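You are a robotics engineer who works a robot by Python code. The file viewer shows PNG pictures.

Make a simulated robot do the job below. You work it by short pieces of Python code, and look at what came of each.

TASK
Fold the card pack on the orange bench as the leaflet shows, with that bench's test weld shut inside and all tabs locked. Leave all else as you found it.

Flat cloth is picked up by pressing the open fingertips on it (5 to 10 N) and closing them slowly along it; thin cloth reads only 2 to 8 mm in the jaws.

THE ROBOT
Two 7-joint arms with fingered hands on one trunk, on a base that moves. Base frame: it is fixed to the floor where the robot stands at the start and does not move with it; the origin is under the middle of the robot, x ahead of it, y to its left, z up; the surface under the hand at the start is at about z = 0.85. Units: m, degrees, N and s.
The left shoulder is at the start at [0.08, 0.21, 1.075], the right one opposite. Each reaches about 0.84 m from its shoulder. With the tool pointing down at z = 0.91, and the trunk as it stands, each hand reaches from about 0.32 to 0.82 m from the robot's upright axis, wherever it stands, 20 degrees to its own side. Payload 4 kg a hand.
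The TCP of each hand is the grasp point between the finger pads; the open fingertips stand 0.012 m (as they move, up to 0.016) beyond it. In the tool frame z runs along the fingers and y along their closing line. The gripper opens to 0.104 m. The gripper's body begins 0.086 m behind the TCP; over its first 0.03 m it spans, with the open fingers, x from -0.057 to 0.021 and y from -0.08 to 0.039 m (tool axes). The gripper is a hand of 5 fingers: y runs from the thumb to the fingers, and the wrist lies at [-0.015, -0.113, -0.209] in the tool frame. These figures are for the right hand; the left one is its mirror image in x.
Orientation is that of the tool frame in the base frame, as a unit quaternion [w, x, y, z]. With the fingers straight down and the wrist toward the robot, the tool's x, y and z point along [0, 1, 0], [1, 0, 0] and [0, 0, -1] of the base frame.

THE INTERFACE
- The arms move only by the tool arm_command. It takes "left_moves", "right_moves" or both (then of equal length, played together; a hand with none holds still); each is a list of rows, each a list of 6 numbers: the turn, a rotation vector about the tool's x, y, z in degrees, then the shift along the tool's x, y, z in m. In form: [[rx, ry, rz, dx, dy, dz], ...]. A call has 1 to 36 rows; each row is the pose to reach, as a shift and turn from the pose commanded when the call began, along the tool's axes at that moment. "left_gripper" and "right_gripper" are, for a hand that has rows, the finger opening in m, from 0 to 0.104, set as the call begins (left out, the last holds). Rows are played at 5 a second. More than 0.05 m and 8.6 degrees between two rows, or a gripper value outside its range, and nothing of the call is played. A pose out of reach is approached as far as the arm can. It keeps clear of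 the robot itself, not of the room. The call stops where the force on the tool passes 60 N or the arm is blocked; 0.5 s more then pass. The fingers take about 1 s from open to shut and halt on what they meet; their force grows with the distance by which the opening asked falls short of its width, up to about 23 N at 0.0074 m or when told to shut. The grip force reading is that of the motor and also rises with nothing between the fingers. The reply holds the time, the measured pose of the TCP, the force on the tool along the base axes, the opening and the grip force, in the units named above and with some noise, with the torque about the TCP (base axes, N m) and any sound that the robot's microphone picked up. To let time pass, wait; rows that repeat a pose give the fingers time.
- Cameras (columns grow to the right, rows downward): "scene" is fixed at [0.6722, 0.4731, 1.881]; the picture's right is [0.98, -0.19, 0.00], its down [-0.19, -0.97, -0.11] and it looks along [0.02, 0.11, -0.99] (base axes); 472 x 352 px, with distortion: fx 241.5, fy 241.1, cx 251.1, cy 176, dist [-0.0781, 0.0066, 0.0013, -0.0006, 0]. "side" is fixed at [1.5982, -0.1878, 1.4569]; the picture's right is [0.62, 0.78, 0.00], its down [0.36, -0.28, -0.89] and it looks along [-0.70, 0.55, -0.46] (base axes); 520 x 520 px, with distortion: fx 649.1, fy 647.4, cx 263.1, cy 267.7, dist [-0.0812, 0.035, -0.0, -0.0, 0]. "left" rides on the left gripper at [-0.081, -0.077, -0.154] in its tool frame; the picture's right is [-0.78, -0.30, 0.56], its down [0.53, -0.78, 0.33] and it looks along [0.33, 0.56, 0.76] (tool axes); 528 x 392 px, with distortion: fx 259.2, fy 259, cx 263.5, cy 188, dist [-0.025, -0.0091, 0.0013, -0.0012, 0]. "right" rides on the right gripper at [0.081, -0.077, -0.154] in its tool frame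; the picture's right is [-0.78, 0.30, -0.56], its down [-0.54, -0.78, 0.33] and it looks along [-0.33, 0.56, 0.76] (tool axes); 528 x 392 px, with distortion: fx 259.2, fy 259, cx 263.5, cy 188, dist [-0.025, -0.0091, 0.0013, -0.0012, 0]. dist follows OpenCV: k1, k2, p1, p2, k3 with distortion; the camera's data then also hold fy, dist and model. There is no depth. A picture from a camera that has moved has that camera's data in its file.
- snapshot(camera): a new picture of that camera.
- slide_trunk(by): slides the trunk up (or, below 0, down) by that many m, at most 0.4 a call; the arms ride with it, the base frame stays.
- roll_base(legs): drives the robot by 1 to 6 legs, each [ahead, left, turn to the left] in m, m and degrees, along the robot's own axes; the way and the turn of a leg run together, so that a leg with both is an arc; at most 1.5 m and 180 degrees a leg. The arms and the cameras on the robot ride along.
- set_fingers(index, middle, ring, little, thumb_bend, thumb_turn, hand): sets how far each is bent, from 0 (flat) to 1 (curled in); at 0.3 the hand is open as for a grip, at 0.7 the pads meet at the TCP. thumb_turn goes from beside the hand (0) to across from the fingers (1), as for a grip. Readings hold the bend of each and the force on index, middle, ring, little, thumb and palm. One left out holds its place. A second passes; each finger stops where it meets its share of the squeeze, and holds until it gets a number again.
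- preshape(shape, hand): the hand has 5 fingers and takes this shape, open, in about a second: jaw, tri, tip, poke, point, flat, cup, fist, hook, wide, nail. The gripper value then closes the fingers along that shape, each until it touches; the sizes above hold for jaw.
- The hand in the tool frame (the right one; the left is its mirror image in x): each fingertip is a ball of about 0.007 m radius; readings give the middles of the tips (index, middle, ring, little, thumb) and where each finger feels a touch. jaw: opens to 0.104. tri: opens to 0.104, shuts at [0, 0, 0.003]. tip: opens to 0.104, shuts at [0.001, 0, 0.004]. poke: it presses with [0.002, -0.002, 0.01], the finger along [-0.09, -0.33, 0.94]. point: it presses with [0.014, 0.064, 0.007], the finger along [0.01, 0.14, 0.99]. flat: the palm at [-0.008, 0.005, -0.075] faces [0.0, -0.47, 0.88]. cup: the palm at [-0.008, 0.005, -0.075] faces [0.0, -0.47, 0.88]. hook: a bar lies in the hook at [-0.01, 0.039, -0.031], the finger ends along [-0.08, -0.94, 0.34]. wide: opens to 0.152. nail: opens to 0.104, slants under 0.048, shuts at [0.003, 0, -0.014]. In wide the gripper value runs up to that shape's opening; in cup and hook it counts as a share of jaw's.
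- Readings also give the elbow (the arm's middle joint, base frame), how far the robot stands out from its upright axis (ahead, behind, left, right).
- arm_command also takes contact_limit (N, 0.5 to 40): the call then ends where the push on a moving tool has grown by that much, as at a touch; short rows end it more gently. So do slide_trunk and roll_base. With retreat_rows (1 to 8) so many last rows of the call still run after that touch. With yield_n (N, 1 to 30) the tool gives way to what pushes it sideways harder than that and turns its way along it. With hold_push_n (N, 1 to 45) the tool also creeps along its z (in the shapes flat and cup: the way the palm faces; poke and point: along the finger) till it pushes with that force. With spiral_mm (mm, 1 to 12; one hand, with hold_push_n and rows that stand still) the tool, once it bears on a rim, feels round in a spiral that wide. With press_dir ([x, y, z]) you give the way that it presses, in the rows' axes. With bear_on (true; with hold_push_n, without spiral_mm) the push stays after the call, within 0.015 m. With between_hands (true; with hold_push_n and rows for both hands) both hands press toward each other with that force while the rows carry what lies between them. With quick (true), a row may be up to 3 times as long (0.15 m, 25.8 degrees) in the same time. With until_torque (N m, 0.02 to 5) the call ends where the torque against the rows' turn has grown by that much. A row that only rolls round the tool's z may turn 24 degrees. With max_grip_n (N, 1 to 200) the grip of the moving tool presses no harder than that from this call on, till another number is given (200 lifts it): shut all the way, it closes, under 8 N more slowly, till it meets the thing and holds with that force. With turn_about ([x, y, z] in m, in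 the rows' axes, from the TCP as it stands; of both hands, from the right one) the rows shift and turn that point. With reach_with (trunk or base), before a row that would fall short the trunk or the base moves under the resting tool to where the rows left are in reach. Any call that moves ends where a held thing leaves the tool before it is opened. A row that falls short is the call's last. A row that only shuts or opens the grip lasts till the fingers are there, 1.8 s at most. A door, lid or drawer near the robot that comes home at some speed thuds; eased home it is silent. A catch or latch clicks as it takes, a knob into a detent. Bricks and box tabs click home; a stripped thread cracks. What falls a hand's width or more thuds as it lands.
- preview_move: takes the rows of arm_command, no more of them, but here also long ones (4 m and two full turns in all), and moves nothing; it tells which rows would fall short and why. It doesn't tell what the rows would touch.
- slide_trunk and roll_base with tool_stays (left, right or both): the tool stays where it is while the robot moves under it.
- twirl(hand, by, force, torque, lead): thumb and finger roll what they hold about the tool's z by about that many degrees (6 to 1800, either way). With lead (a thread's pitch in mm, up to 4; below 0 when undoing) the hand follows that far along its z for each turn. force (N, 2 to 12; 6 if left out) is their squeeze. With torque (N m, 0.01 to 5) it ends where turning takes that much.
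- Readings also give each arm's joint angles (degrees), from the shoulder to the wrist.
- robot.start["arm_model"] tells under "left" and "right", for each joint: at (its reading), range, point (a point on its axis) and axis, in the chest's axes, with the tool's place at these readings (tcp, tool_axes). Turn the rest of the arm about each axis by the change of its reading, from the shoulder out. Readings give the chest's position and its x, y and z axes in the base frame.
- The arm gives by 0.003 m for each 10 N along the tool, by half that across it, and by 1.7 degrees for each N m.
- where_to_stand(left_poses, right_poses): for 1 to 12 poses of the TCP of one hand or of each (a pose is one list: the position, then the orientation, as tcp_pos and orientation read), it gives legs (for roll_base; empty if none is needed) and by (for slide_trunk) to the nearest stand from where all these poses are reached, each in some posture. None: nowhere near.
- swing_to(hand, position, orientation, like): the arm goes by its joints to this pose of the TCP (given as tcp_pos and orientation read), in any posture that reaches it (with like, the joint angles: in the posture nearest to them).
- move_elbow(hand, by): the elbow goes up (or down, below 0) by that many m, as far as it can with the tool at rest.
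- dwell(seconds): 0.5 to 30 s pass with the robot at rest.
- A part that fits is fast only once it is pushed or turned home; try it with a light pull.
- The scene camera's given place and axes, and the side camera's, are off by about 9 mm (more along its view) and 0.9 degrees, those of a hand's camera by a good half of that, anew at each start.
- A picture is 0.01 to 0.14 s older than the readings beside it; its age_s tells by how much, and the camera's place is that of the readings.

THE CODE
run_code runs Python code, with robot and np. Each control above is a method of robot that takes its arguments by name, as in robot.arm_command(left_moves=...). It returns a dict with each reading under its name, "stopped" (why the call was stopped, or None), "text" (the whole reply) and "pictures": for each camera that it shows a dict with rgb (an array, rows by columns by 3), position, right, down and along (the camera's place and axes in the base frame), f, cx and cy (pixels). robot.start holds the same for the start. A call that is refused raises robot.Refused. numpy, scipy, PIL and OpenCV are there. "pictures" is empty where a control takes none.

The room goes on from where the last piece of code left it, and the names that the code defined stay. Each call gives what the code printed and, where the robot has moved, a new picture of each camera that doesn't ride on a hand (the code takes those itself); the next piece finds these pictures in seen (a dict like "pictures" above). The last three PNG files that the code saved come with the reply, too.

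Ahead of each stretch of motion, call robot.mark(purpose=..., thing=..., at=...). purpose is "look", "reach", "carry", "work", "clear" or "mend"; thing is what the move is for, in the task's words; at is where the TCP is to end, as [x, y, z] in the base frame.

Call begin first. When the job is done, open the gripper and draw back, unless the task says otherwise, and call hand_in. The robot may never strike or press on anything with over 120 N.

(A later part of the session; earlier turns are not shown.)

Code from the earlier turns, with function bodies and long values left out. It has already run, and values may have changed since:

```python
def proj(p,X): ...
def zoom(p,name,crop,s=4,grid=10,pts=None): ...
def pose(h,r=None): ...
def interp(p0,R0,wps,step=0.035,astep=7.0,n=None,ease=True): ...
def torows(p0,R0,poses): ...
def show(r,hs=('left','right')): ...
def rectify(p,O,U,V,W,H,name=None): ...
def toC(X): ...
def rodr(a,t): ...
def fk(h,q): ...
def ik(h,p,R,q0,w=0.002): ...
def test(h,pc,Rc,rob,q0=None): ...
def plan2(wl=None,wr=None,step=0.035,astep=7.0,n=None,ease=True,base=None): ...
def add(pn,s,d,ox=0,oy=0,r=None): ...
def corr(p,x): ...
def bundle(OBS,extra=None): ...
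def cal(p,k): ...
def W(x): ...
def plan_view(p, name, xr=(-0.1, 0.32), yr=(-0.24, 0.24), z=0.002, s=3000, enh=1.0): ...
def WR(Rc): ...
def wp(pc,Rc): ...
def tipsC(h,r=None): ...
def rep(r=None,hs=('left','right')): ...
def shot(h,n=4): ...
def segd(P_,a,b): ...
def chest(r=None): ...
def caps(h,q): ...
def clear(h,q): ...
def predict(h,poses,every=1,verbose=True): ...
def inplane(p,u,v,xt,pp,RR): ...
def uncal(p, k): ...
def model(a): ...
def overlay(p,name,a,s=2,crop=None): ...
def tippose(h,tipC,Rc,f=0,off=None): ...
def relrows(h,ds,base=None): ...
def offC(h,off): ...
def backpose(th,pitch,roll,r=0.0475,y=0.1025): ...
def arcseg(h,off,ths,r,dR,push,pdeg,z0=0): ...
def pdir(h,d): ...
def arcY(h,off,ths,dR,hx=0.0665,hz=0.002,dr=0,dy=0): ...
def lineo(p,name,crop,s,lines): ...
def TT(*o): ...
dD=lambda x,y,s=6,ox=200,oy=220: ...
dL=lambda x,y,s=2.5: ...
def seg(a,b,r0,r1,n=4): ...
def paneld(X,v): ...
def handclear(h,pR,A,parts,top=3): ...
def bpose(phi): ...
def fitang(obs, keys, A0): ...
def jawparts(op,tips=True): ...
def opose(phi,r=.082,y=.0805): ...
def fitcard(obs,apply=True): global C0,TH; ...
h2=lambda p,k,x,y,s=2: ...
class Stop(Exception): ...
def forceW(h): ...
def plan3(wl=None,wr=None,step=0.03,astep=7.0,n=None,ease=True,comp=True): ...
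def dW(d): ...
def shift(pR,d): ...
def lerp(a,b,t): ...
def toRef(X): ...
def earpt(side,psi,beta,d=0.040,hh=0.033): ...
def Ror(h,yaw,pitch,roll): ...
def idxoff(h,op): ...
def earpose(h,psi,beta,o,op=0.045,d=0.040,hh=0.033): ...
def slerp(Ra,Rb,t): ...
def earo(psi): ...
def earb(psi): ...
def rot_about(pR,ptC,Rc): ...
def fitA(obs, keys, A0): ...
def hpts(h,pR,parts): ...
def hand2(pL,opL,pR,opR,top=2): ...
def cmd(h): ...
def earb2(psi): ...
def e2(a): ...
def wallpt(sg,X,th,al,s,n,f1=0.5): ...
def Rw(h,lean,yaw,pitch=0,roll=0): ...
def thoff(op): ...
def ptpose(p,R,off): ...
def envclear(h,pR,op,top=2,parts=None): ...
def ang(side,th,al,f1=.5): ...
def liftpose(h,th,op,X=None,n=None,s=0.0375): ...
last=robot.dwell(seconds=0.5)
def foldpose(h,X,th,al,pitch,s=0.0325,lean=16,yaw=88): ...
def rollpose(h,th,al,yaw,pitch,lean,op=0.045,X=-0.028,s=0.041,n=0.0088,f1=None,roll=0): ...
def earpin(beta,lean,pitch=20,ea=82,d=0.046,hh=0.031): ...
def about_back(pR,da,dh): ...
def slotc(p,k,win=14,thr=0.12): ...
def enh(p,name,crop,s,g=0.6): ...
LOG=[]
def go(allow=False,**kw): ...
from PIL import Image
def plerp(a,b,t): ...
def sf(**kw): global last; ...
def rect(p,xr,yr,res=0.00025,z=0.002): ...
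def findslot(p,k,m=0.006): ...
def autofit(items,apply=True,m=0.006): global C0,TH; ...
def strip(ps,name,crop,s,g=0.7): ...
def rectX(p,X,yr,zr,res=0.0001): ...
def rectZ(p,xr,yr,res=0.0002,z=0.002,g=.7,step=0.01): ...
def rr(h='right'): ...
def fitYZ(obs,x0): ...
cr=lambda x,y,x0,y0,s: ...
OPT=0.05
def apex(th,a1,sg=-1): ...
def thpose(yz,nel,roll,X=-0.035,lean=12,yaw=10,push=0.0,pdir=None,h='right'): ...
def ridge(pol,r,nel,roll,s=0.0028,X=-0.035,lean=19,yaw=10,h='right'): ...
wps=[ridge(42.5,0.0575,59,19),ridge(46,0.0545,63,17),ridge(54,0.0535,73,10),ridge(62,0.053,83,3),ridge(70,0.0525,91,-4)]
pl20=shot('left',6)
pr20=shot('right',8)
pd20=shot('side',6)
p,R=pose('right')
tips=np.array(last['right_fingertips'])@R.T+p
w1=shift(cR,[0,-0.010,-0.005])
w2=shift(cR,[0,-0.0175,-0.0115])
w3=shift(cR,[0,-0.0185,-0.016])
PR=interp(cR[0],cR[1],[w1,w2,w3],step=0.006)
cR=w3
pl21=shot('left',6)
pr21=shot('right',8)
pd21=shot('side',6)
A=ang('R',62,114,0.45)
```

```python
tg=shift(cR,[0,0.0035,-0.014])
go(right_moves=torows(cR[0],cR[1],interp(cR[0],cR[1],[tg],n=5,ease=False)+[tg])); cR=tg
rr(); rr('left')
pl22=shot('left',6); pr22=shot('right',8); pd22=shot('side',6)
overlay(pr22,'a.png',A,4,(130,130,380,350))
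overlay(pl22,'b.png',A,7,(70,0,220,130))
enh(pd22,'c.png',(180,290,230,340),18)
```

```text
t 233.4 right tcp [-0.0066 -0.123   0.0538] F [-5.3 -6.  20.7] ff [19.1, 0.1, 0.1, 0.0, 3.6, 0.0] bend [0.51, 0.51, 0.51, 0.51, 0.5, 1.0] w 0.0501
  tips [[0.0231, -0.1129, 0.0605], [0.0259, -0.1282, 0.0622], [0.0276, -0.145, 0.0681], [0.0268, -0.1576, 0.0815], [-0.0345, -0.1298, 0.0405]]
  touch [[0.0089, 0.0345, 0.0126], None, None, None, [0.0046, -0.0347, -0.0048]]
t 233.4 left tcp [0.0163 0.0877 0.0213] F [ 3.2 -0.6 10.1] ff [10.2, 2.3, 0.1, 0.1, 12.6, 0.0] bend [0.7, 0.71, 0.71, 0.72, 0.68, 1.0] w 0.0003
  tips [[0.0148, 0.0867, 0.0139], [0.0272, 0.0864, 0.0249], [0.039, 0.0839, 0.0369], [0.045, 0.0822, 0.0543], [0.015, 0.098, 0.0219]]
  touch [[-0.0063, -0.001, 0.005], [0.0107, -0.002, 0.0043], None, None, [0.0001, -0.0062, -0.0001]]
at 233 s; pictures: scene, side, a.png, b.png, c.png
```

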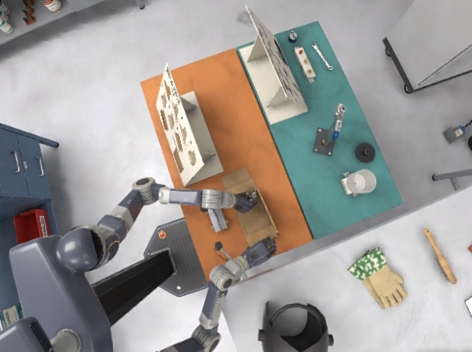

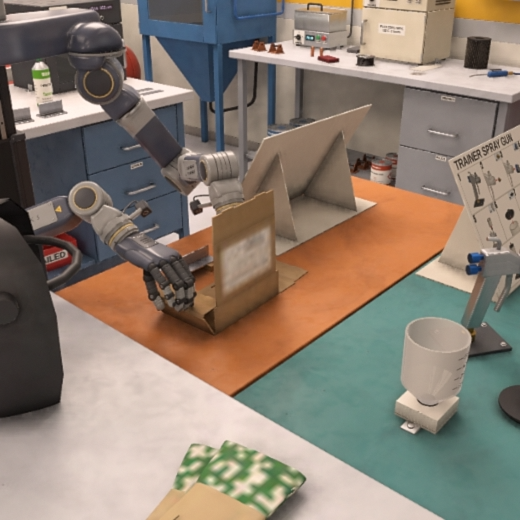

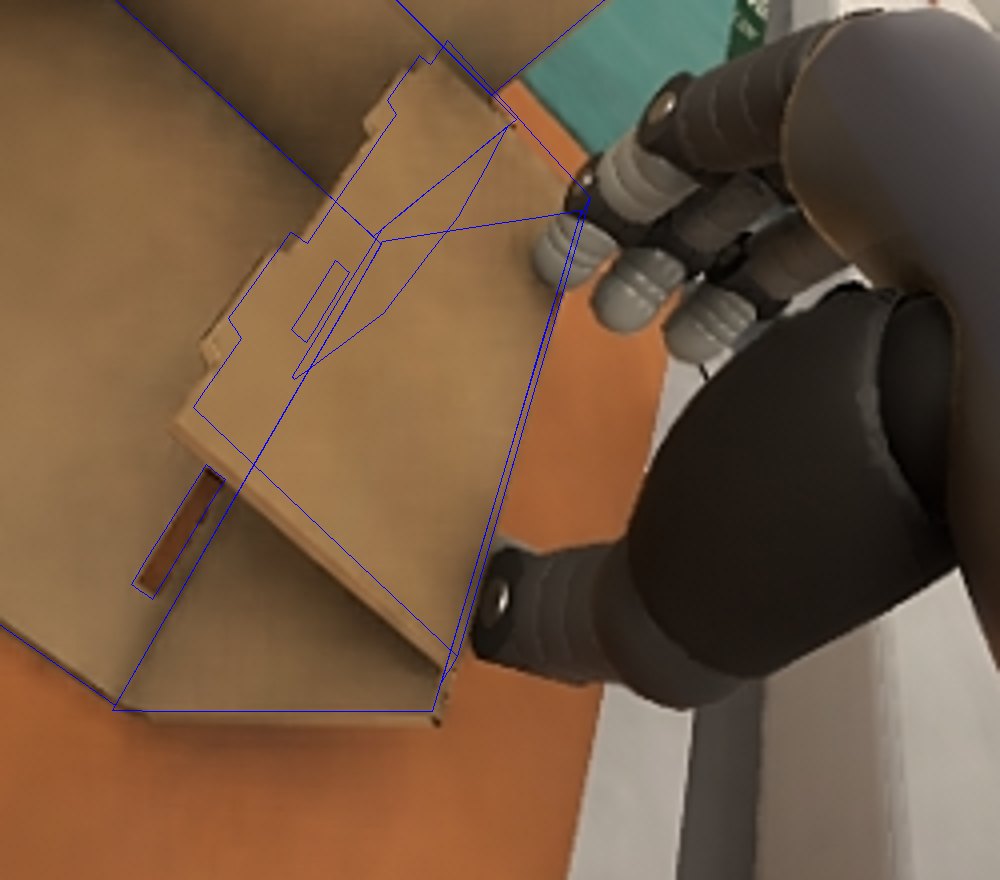

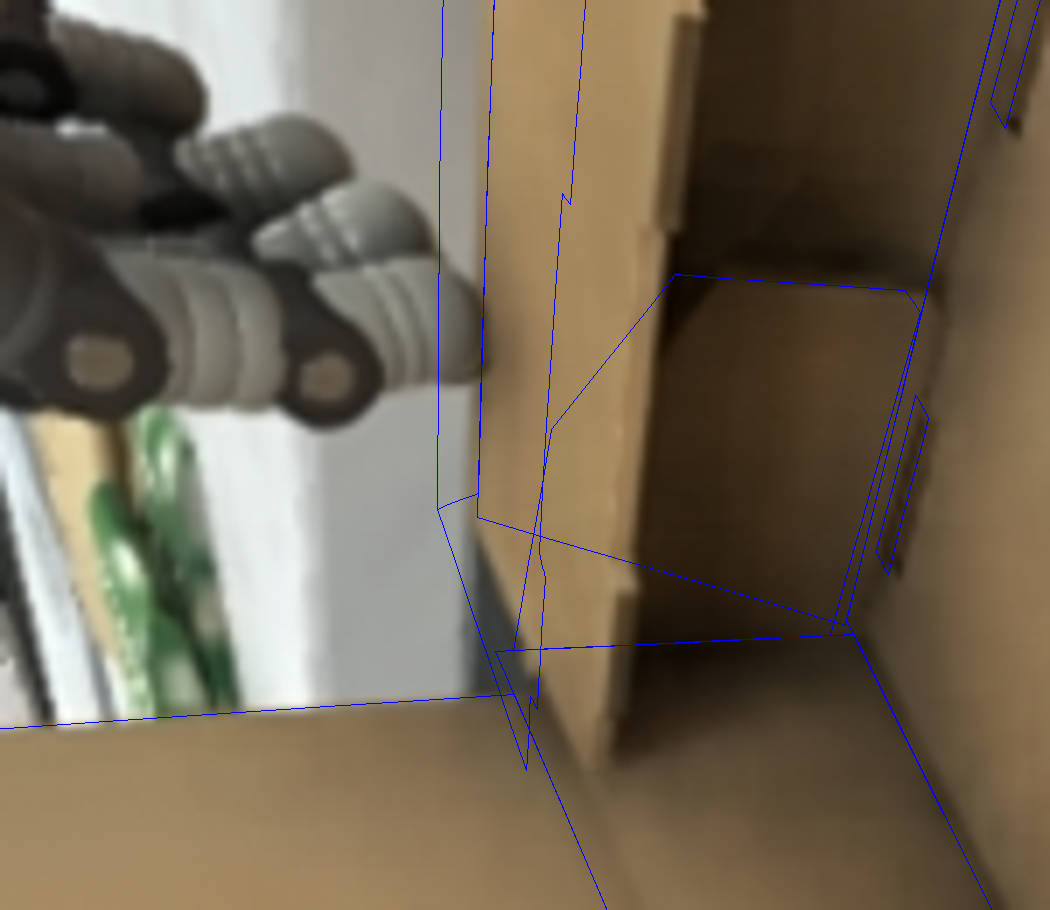

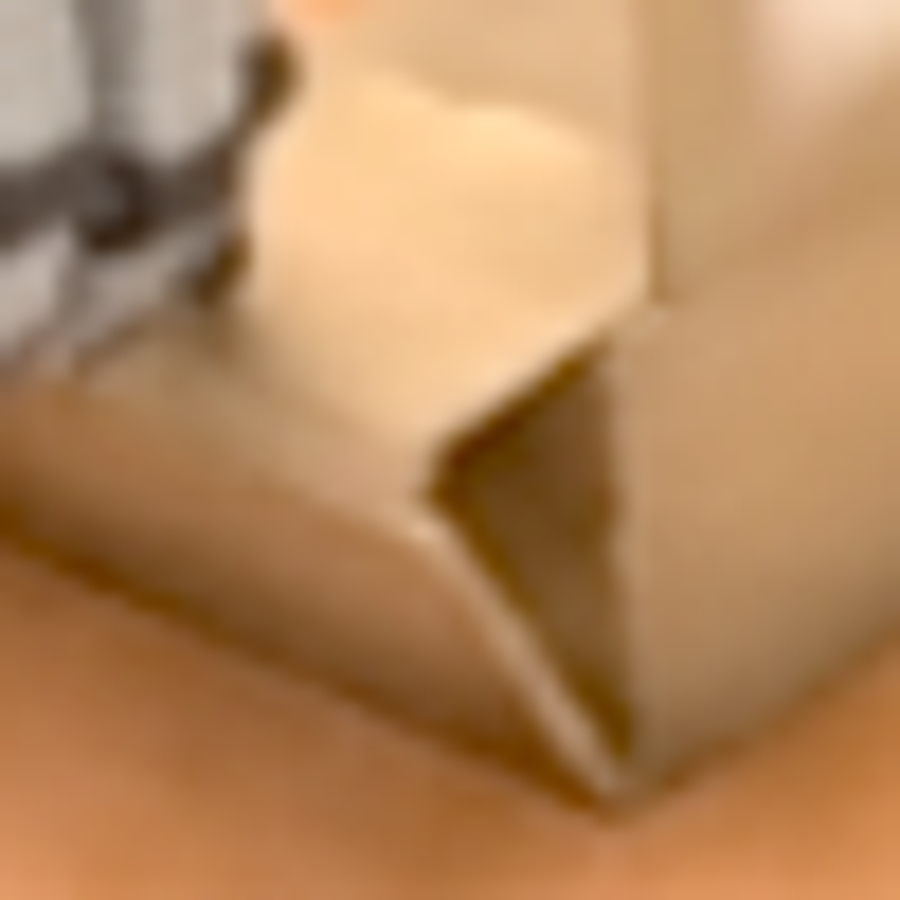

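```python
tg=shift(cR,[-0.002,0.0035,-0.008])
go(right_moves=torows(cR[0],cR[1],interp(cR[0],cR[1],[tg],n=3,ease=False)+[tg,tg])); cR=tg
rr(); rr('left')
pl23=shot('left',8); pr23=shot('right',8); pd23=shot('side',8)
strip([pr21,pr22,pr23],'a.png',(220,280,255,320),12)
strip([pl21,pl22,pl23],'b.png',(125,30,175,120),8)
strip([pd21,pd22,pd23],'c.png',(192,300,222,340),14)
```

```text
t 234.9 right tcp [-0.0076 -0.1234  0.054 ] F [ -6.  -12.7  30.9] ff [26.2, 0.1, 0.0, 0.1, 6.9, 0.0] bend [0.5, 0.51, 0.51, 0.51, 0.52, 1.0] w 0.0504
  tips [[0.0227, -0.1129, 0.0619], [0.0247, -0.1289, 0.0629], [0.0261, -0.1457, 0.0689], [0.025, -0.1583, 0.0822], [-0.0363, -0.1308, 0.0382]]
  touch [[0.0086, 0.0357, 0.0127], None, None, None, [0.004, -0.0355, -0.0063]]
t 234.9 left tcp [0.0161 0.0879 0.0214] F [4.  0.9 7.8] ff [9.9, 2.0, 0.1, 0.0, 12.6, 0.1] bend [0.7, 0.71, 0.71, 0.72, 0.68, 1.0] w 0.0002
  tips [[0.0147, 0.0869, 0.014], [0.027, 0.0865, 0.0249], [0.0388, 0.084, 0.037], [0.0449, 0.0823, 0.0544], [0.0148, 0.0981, 0.022]]
  touch [[-0.0057, -0.0007, 0.0049], [0.0108, -0.002, 0.0047], None, None, [0.0006, -0.0059, 0.0009]]
at 235 s; pictures: scene, side, a.png, b.png, c.png
```

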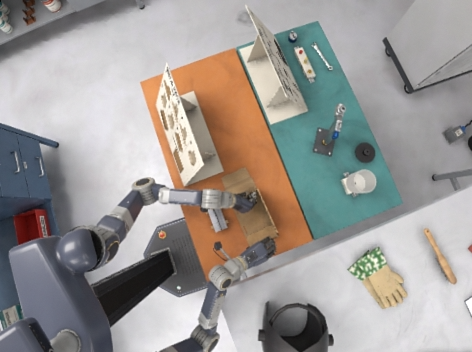

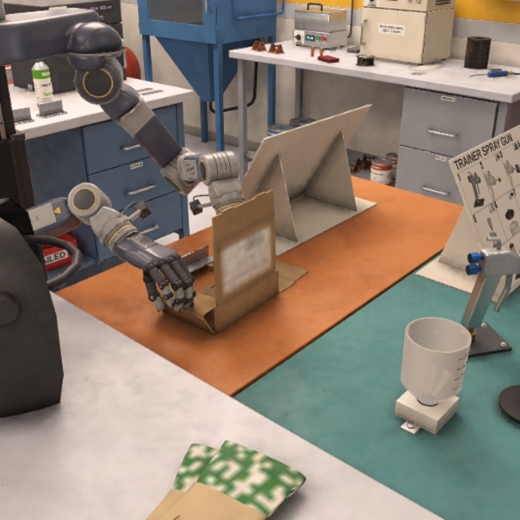

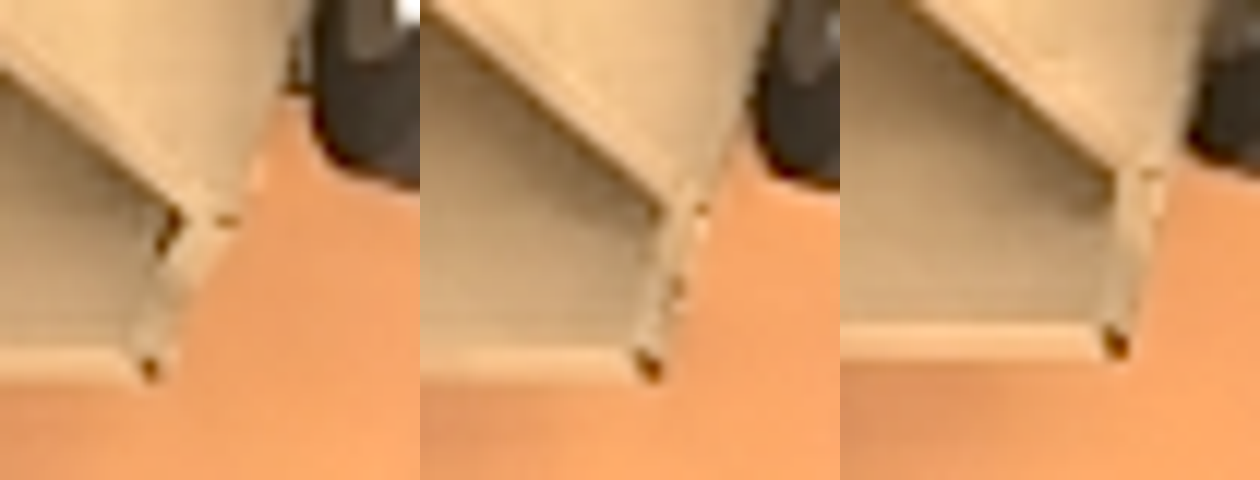

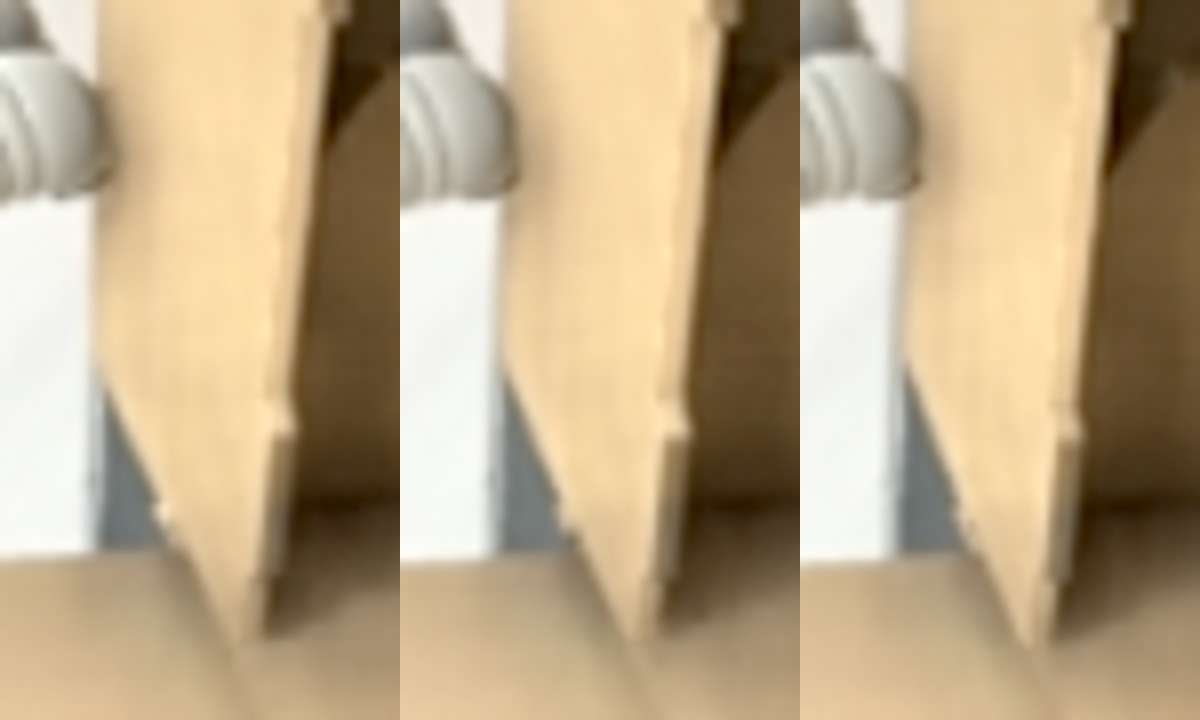

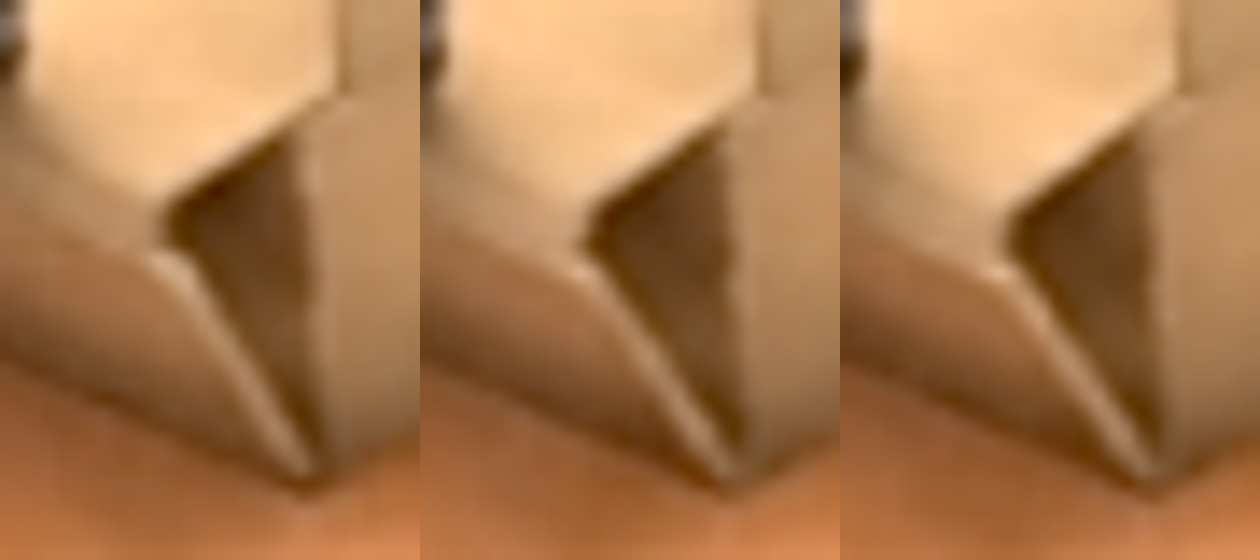

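```python
tg=shift(cR,[-0.001,0.0012,-0.0045])
go(right_moves=torows(cR[0],cR[1],interp(cR[0],cR[1],[tg],n=2,ease=False)+[tg,tg])); cR=tg
rr(); rr('left')
pl24=shot('left',8); pr24=shot('right',8); pd24=shot('side',8)
Image.fromarray(np.hstack([rectX(p,-0.0635,(-0.130,-0.108),(0.030,0.066),0.00007) for p in (pr21,pr22,pr23,pr24)])).save('a.png')
strip([pl21,pl23,pl24],'b.png',(125,30,175,120),8)
strip([pd21,pd23,pd24],'c.png',(192,300,222,340),14)
```

```text
t 236.1 right tcp [-0.0071 -0.1217  0.0528] F [ -3.6 -12.6  35.2] ff [31.7, 0.0, 0.1, 0.0, 8.8, 0.0] bend [0.49, 0.51, 0.51, 0.51, 0.51, 1.0] w 0.0507
  tips [[0.0259, -0.1092, 0.0613], [0.0251, -0.127, 0.0621], [0.0266, -0.1438, 0.068], [0.0254, -0.1565, 0.0812], [-0.0353, -0.1268, 0.0381]]
  touch [[0.0102, 0.0368, 0.0116], None, None, None, [0.006, -0.0354, -0.008]]
t 236.1 left tcp [0.0157 0.0893 0.0219] F [1.5 2.  6.7] ff [9.5, 1.1, 0.1, 0.0, 12.7, 0.1] bend [0.71, 0.72, 0.71, 0.72, 0.68, 1.0] w 0.0
  tips [[0.0142, 0.0883, 0.0145], [0.0266, 0.088, 0.0254], [0.0384, 0.0854, 0.0375], [0.0444, 0.0838, 0.0549], [0.0144, 0.0996, 0.0225]]
  touch [[-0.0067, -0.0005, 0.005], [0.0102, -0.003, 0.0028], None, None, [-0.0006, -0.0049, 0.0011]]
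at 236 s; pictures: scene, side, a.png, b.png, c.png
```

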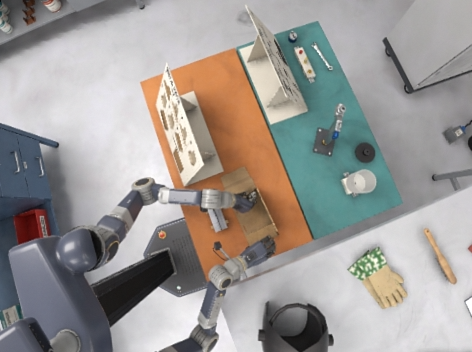

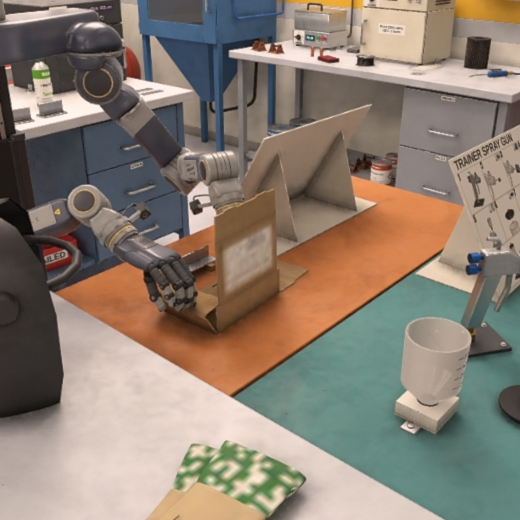

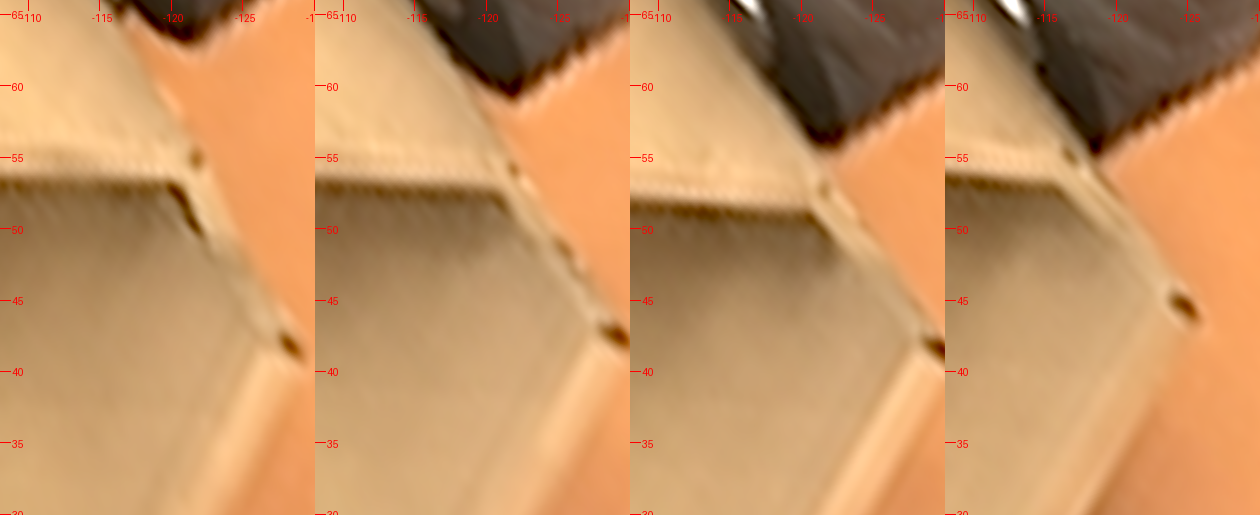

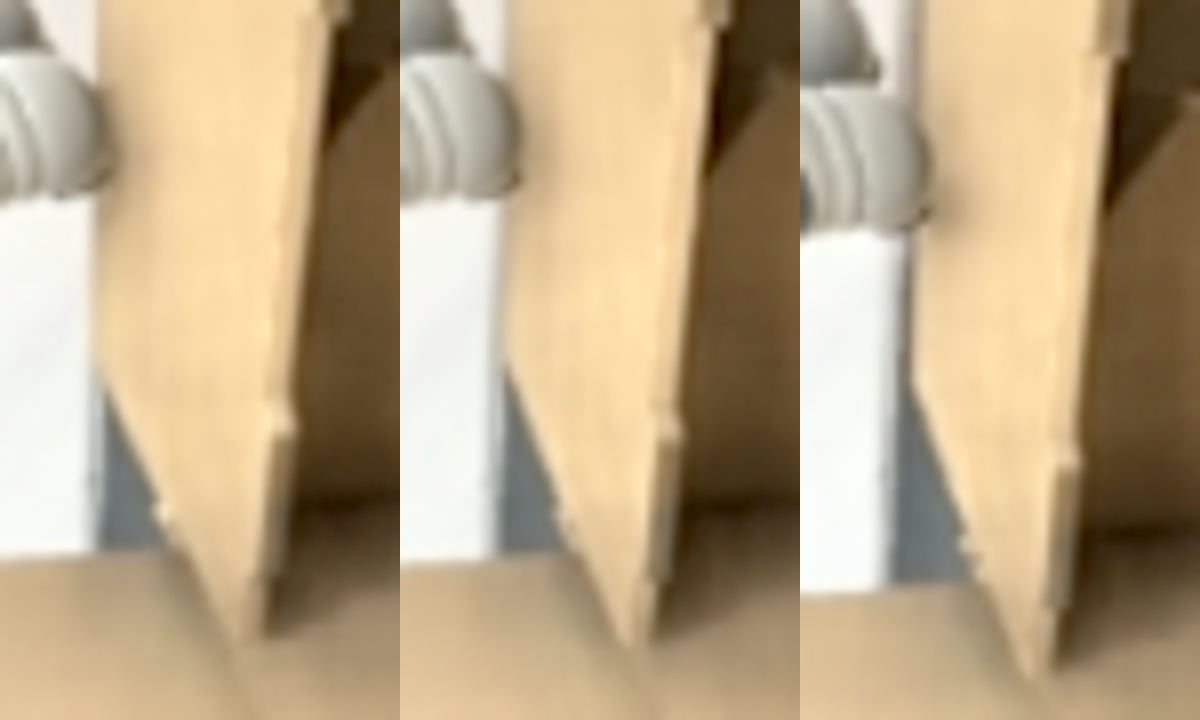

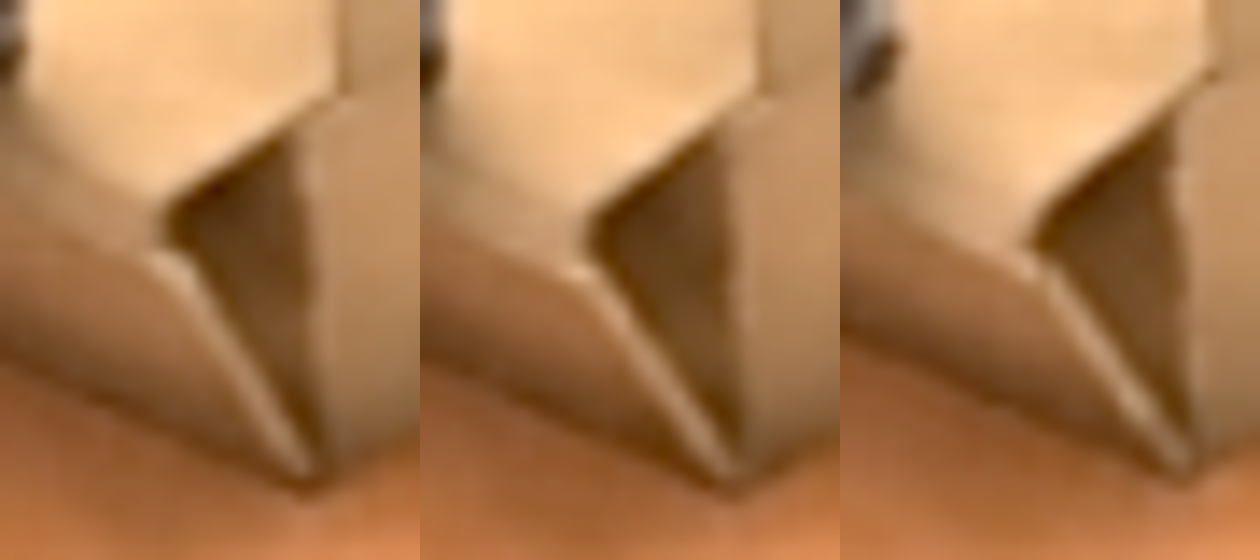

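```python
def other(fn,**kw):
    global last
    last=fn(**kw); LOG.append({k:v for k,v in last.items() if k!='pictures'})
    extra=[l for l in last['text'].split('\n') if not (l.startswith(('left_','right_','time','trunk travel','robot x','stands out','chest ','left joints','right joints')))]
    if extra: print('  >>',extra)
other(robot.dwell,seconds=3)
rr(); rr('left')
pl25=shot('left',8); pr25=shot('right',8); pd25=shot('side',8)
autofit([(pl25,['FL','FR','L1'])],m=0.009); autofit([(pr25,['FR','R1'])],apply=False)
Image.fromarray(np.hstack([rectX(p,-0.0635,(-0.133,-0.108),(0.030,0.066),0.00007) for p in (pr24,pr25)])).save('a.png')
strip([pl24,pl25],'b.png',(125,30,175,120),8)
strip([pd24,pd25],'c.png',(192,300,222,340),14)
```

```text
t 239.1 right tcp [-0.01   -0.1172  0.0486] F [-6.  -6.1 29.9] ff [27.8, 0.0, 0.1, 0.1, 4.4, 0.0] bend [0.46, 0.51, 0.51, 0.51, 0.52, 1.0] w 0.05
  tips [[0.0252, -0.1065, 0.0593], [0.0216, -0.1235, 0.0572], [0.0238, -0.1392, 0.0638], [0.0227, -0.1519, 0.077], [-0.0352, -0.127, 0.0367]]
  touch [[0.0079, 0.0414, 0.0114], None, None, None, [0.0016, -0.0327, -0.0095]]
t 239.1 left tcp [0.0158 0.0894 0.0219] F [2.  1.3 8.1] ff [9.8, 0.7, 0.0, 0.0, 12.4, 0.0] bend [0.7, 0.72, 0.71, 0.72, 0.68, 1.0] w 0.0
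  tips [[0.0143, 0.0884, 0.0145], [0.0267, 0.088, 0.0254], [0.0385, 0.0855, 0.0375], [0.0446, 0.0838, 0.0549], [0.0144, 0.0999, 0.0217]]
  touch [[-0.0062, -0.0002, 0.0051], [0.0102, -0.0036, 0.0029], None, None, [-0.0003, -0.0056, 0.0015]]
FL [0.4 5.6] score 0.25
FR [2.1 6.1] score 0.28
L1 [-1.1  5.1] score 0.30
moved [0.0011 0.0067 1.2488] res mm [-0.2 -0.1 -0.  -0.6  0.2  0.8]
C0 [0.6702 0.4464 0.8003] TH 15.01876987551547
FR [-0.6 -0.4] score 0.28
R1 [-0.9  0.4] score 0.26
moved [-0.0008  0.      0.0587] res mm [-0.1  0.4  0.1 -0.4]
at 239 s; pictures: scene, side, a.png, b.png, c.png
```

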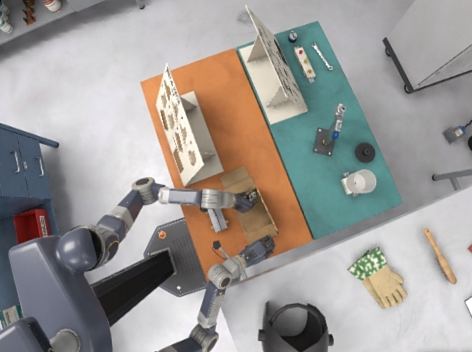

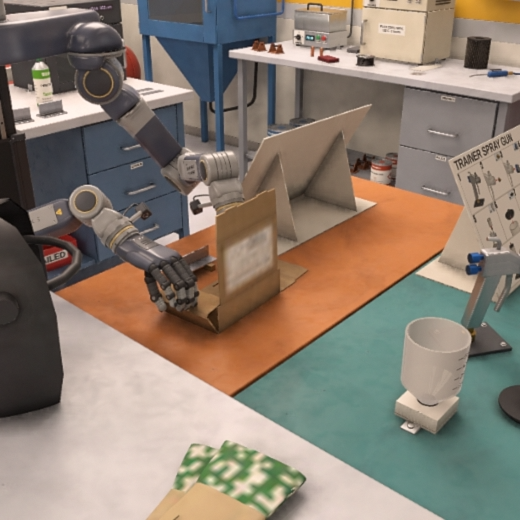

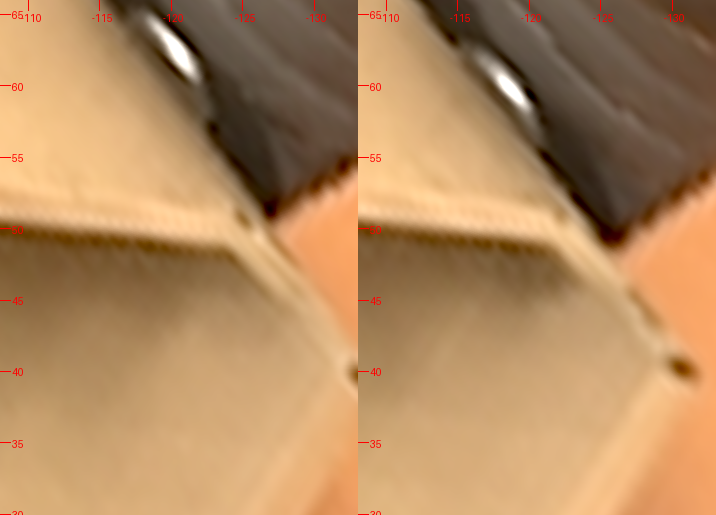

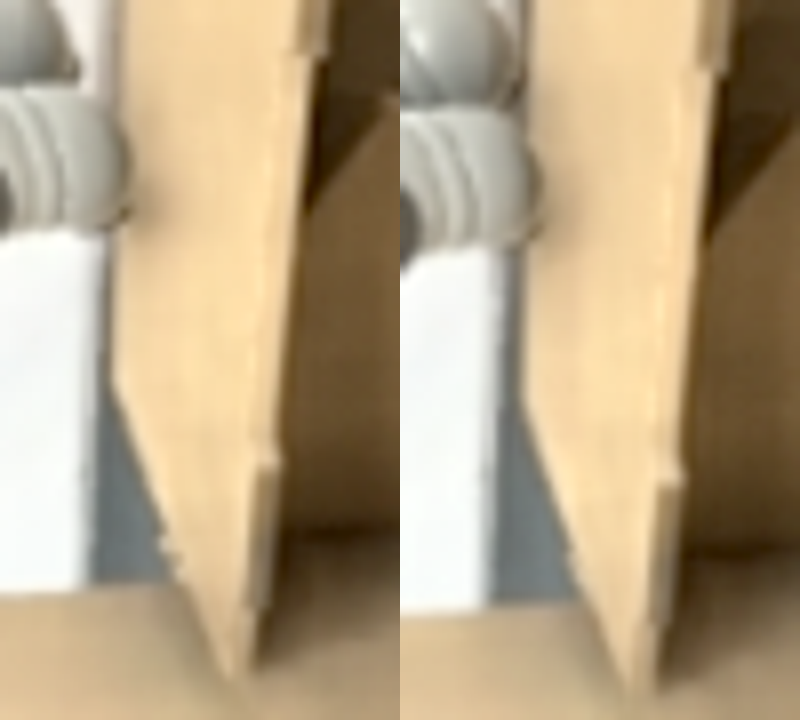

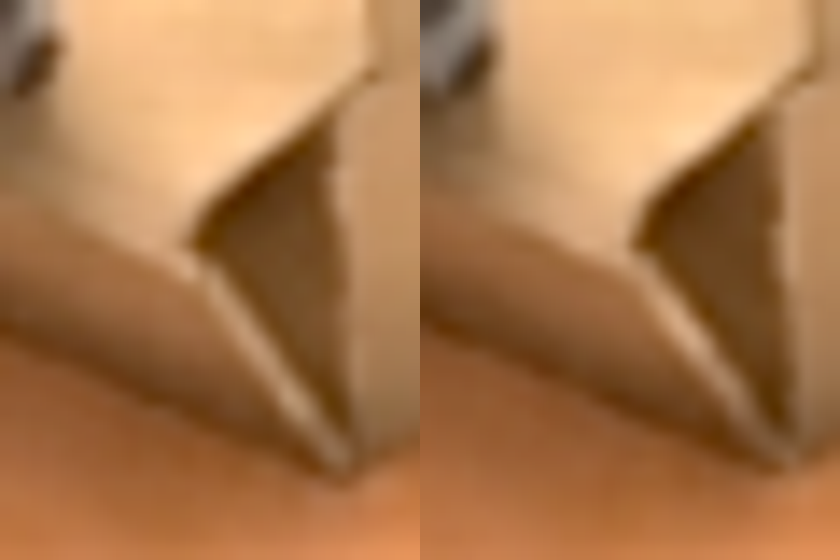

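```python
def thp(Y,Z,X=-0.036,lean=19,yaw=12,roll=-4,pitch=0,h='right',op=None): return ptpose([X,Y,Z],Rw(h,lean,yaw,pitch,roll),thoff(op or OPT))
w1=thp(-0.130,0.046,yaw=10); w2=thp(-0.119,0.052,yaw=11); w3=thp(-0.1055,0.0535)
PR=interp(cR[0],cR[1],[w1,w2,w3],step=0.008)
print(len(PR),toC(w3[0]+w3[1]@idxoff('right',OPT)),handclear('right',w3,ang('R',90,118,0.47),jawparts(OPT),4))
robot.mark(purpose='work',thing='right wall of the card pack',at=[float(v) for v in w3[0]])
go(right_moves=torows(cR[0],cR[1],PR)); cR=w3
rr(); rr('left')
pl26=shot('left',8); pr26=shot('right',8); pd26=shot('side',8)
autofit([(pl26,['FL','FR','L1'])],m=0.009); autofit([(pr26,['FR'])]*2,apply=False)
A=ang('R',90,118,0.47)
overlay(pr26,'a.png',A,4,(130,130,380,350))
overlay(pl26,'b.png',A,7,(70,0,220,130))
Image.fromarray(rectX(pr26,-0.0635,(-0.110,-0.04),(0.0,0.07),0.0001)).save('c.png')
```

```text
9 [ 0.0237 -0.0862  0.0716] [(-0.001, 'th', 'wR'), (0.005, 'idx_tip', 'iR'), (0.01, 'mid_tip', 'sR'), (0.024, 'ring_tip', 'sR')]
t 241.4 right tcp [-0.0097 -0.0993  0.0658] F [ 1.1 -2.6 -0.4] ff [0.1, 0.0, 0.1, 0.0, 2.4, 0.0] bend [0.51, 0.51, 0.51, 0.51, 0.5, 1.0] w 0.0513
  tips [[0.0205, -0.0864, 0.0724], [0.0233, -0.1036, 0.073], [0.0256, -0.1199, 0.0796], [0.0256, -0.1321, 0.0933], [-0.0396, -0.1082, 0.0534]]
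  touch [None, None, None, None, [0.0042, -0.0331, 0.0024]]
t 241.4 left tcp [0.0163 0.0823 0.0219] F [-2.7  2.5 10.7] ff [12.0, 0.2, 0.0, 0.0, 14.1, 0.0] bend [0.7, 0.72, 0.71, 0.72, 0.68, 1.0] w 0.0
  tips [[0.0142, 0.08, 0.0149], [0.0272, 0.0807, 0.0254], [0.039, 0.0779, 0.0374], [0.0451, 0.0762, 0.0548], [0.0157, 0.0932, 0.0231]]
  touch [[-0.0072, -0.0003, 0.0048], None, None, None, [-0.0001, -0.0042, 0.002]]
FL [ 0.6 -0.1] score 0.25
FR [-0.1  0.6] score 0.27
L1 [ 0.9 -1.1] score 0.26
moved [ 0.0002 -0.0006 -0.522 ] res mm [-0.  -0.  -0.1 -0.8  0.1  0.8]
C0 [0.6706 0.4459 0.8003] TH 14.496789226793105
FR [-1.6 -0.1] score 0.28
FR [-1.6 -0.1] score 0.28
moved [-0.0015 -0.0003 -0.2097] res mm [-0. -0. -0. -0.]
at 241 s; pictures: scene, side, a.png, b.png, c.png
```

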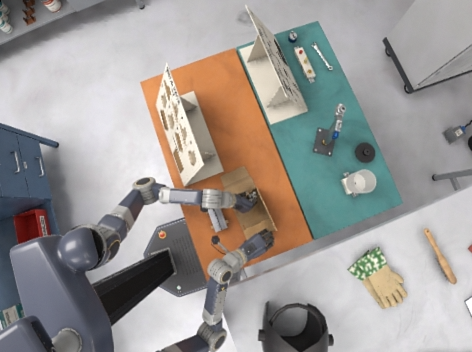

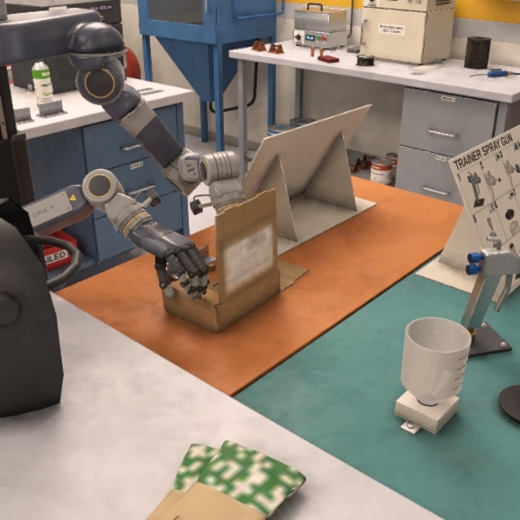

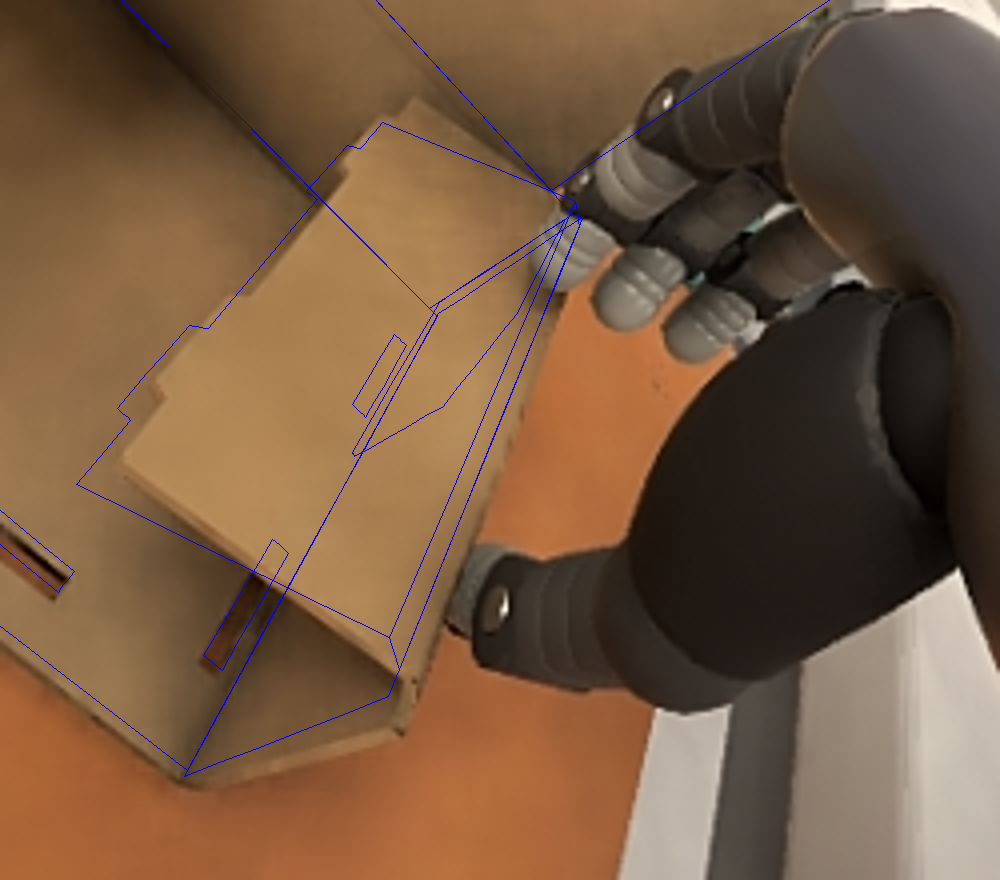

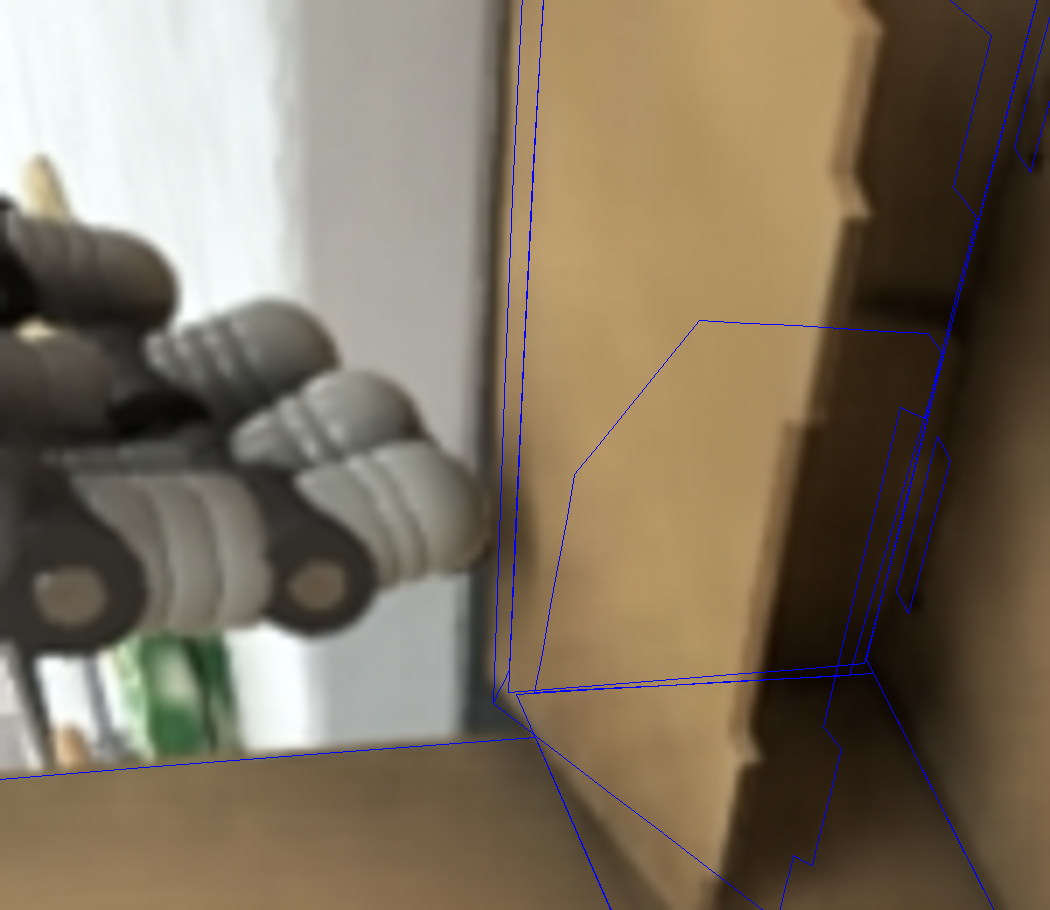

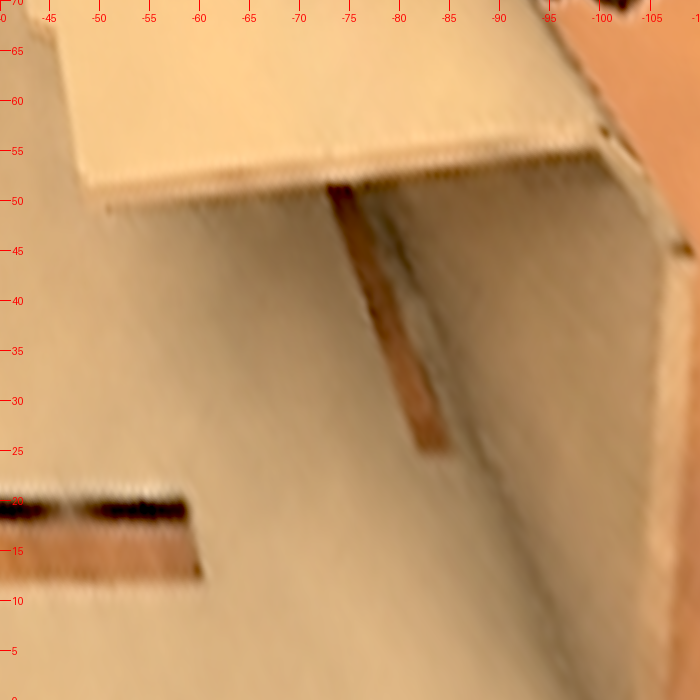

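```python
w=thp(-0.1015,0.050,yaw=6)
go(right_moves=torows(cR[0],cR[1],interp(cR[0],cR[1],[w],n=3))); cR=w
rr(); rr('left')
pl27=shot('left',8); pr27=shot('right',8); pd27=shot('side',8)
autofit([(pl27,['FL','FR','L1'])],m=0.009); autofit([(pr27,['FR'])]*2,apply=False)
A=ang('R',90,108,0.47)
overlay(pr27,'a.png',A,6,(170,150,320,330))
overlay(pl27,'b.png',A,9,(90,30,200,130))
Image.fromarray(rectX(pr27,-0.0635,(-0.110,-0.04),(0.0,0.07),0.0001)).save('c.png')
```

```text
t 242.5 right tcp [-0.0081 -0.0994  0.0654] F [-1.7 -5.2  3.1] ff [0.1, 0.0, 0.1, 0.0, 5.3, 0.1] bend [0.51, 0.51, 0.51, 0.51, 0.51, 1.0] w 0.051
  tips [[0.0232, -0.0898, 0.0726], [0.0243, -0.1071, 0.0727], [0.0248, -0.1238, 0.0787], [0.0235, -0.1365, 0.0919], [-0.0386, -0.1048, 0.0525]]
  touch [None, None, None, None, [0.004, -0.0344, 0.0003]]
t 242.5 left tcp [0.0155 0.083  0.0218] F [-1.8  0.6 11.1] ff [12.4, 0.2, 0.1, 0.0, 14.1, 0.0] bend [0.7, 0.72, 0.71, 0.72, 0.68, 1.0] w 0.0
  tips [[0.0134, 0.0806, 0.0148], [0.0264, 0.0815, 0.0253], [0.0382, 0.0789, 0.0374], [0.0443, 0.0772, 0.0547], [0.0147, 0.0939, 0.023]]
  touch [[-0.0069, -0.0003, 0.0056], None, None, None, [0.0009, -0.0048, 0.0021]]
FL [0.1 0.9] score 0.24
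FR [-0.4  1.4] score 0.28
L1 [0.4 0.1] score 0.28
moved [-0.0002  0.0005 -0.3827] res mm [ 0.  -0.  -0.1 -0.5  0.1  0.6]
C0 [0.6703 0.4463 0.8003] TH 14.114087029297428
FR [-1.9 -0.4] score 0.29
FR [-1.9 -0.4] score 0.29
moved [-0.0017 -0.0006 -0.2022] res mm [0. 0. 0. 0.]
at 242 s; pictures: scene, side, a.png, b.png, c.png
```

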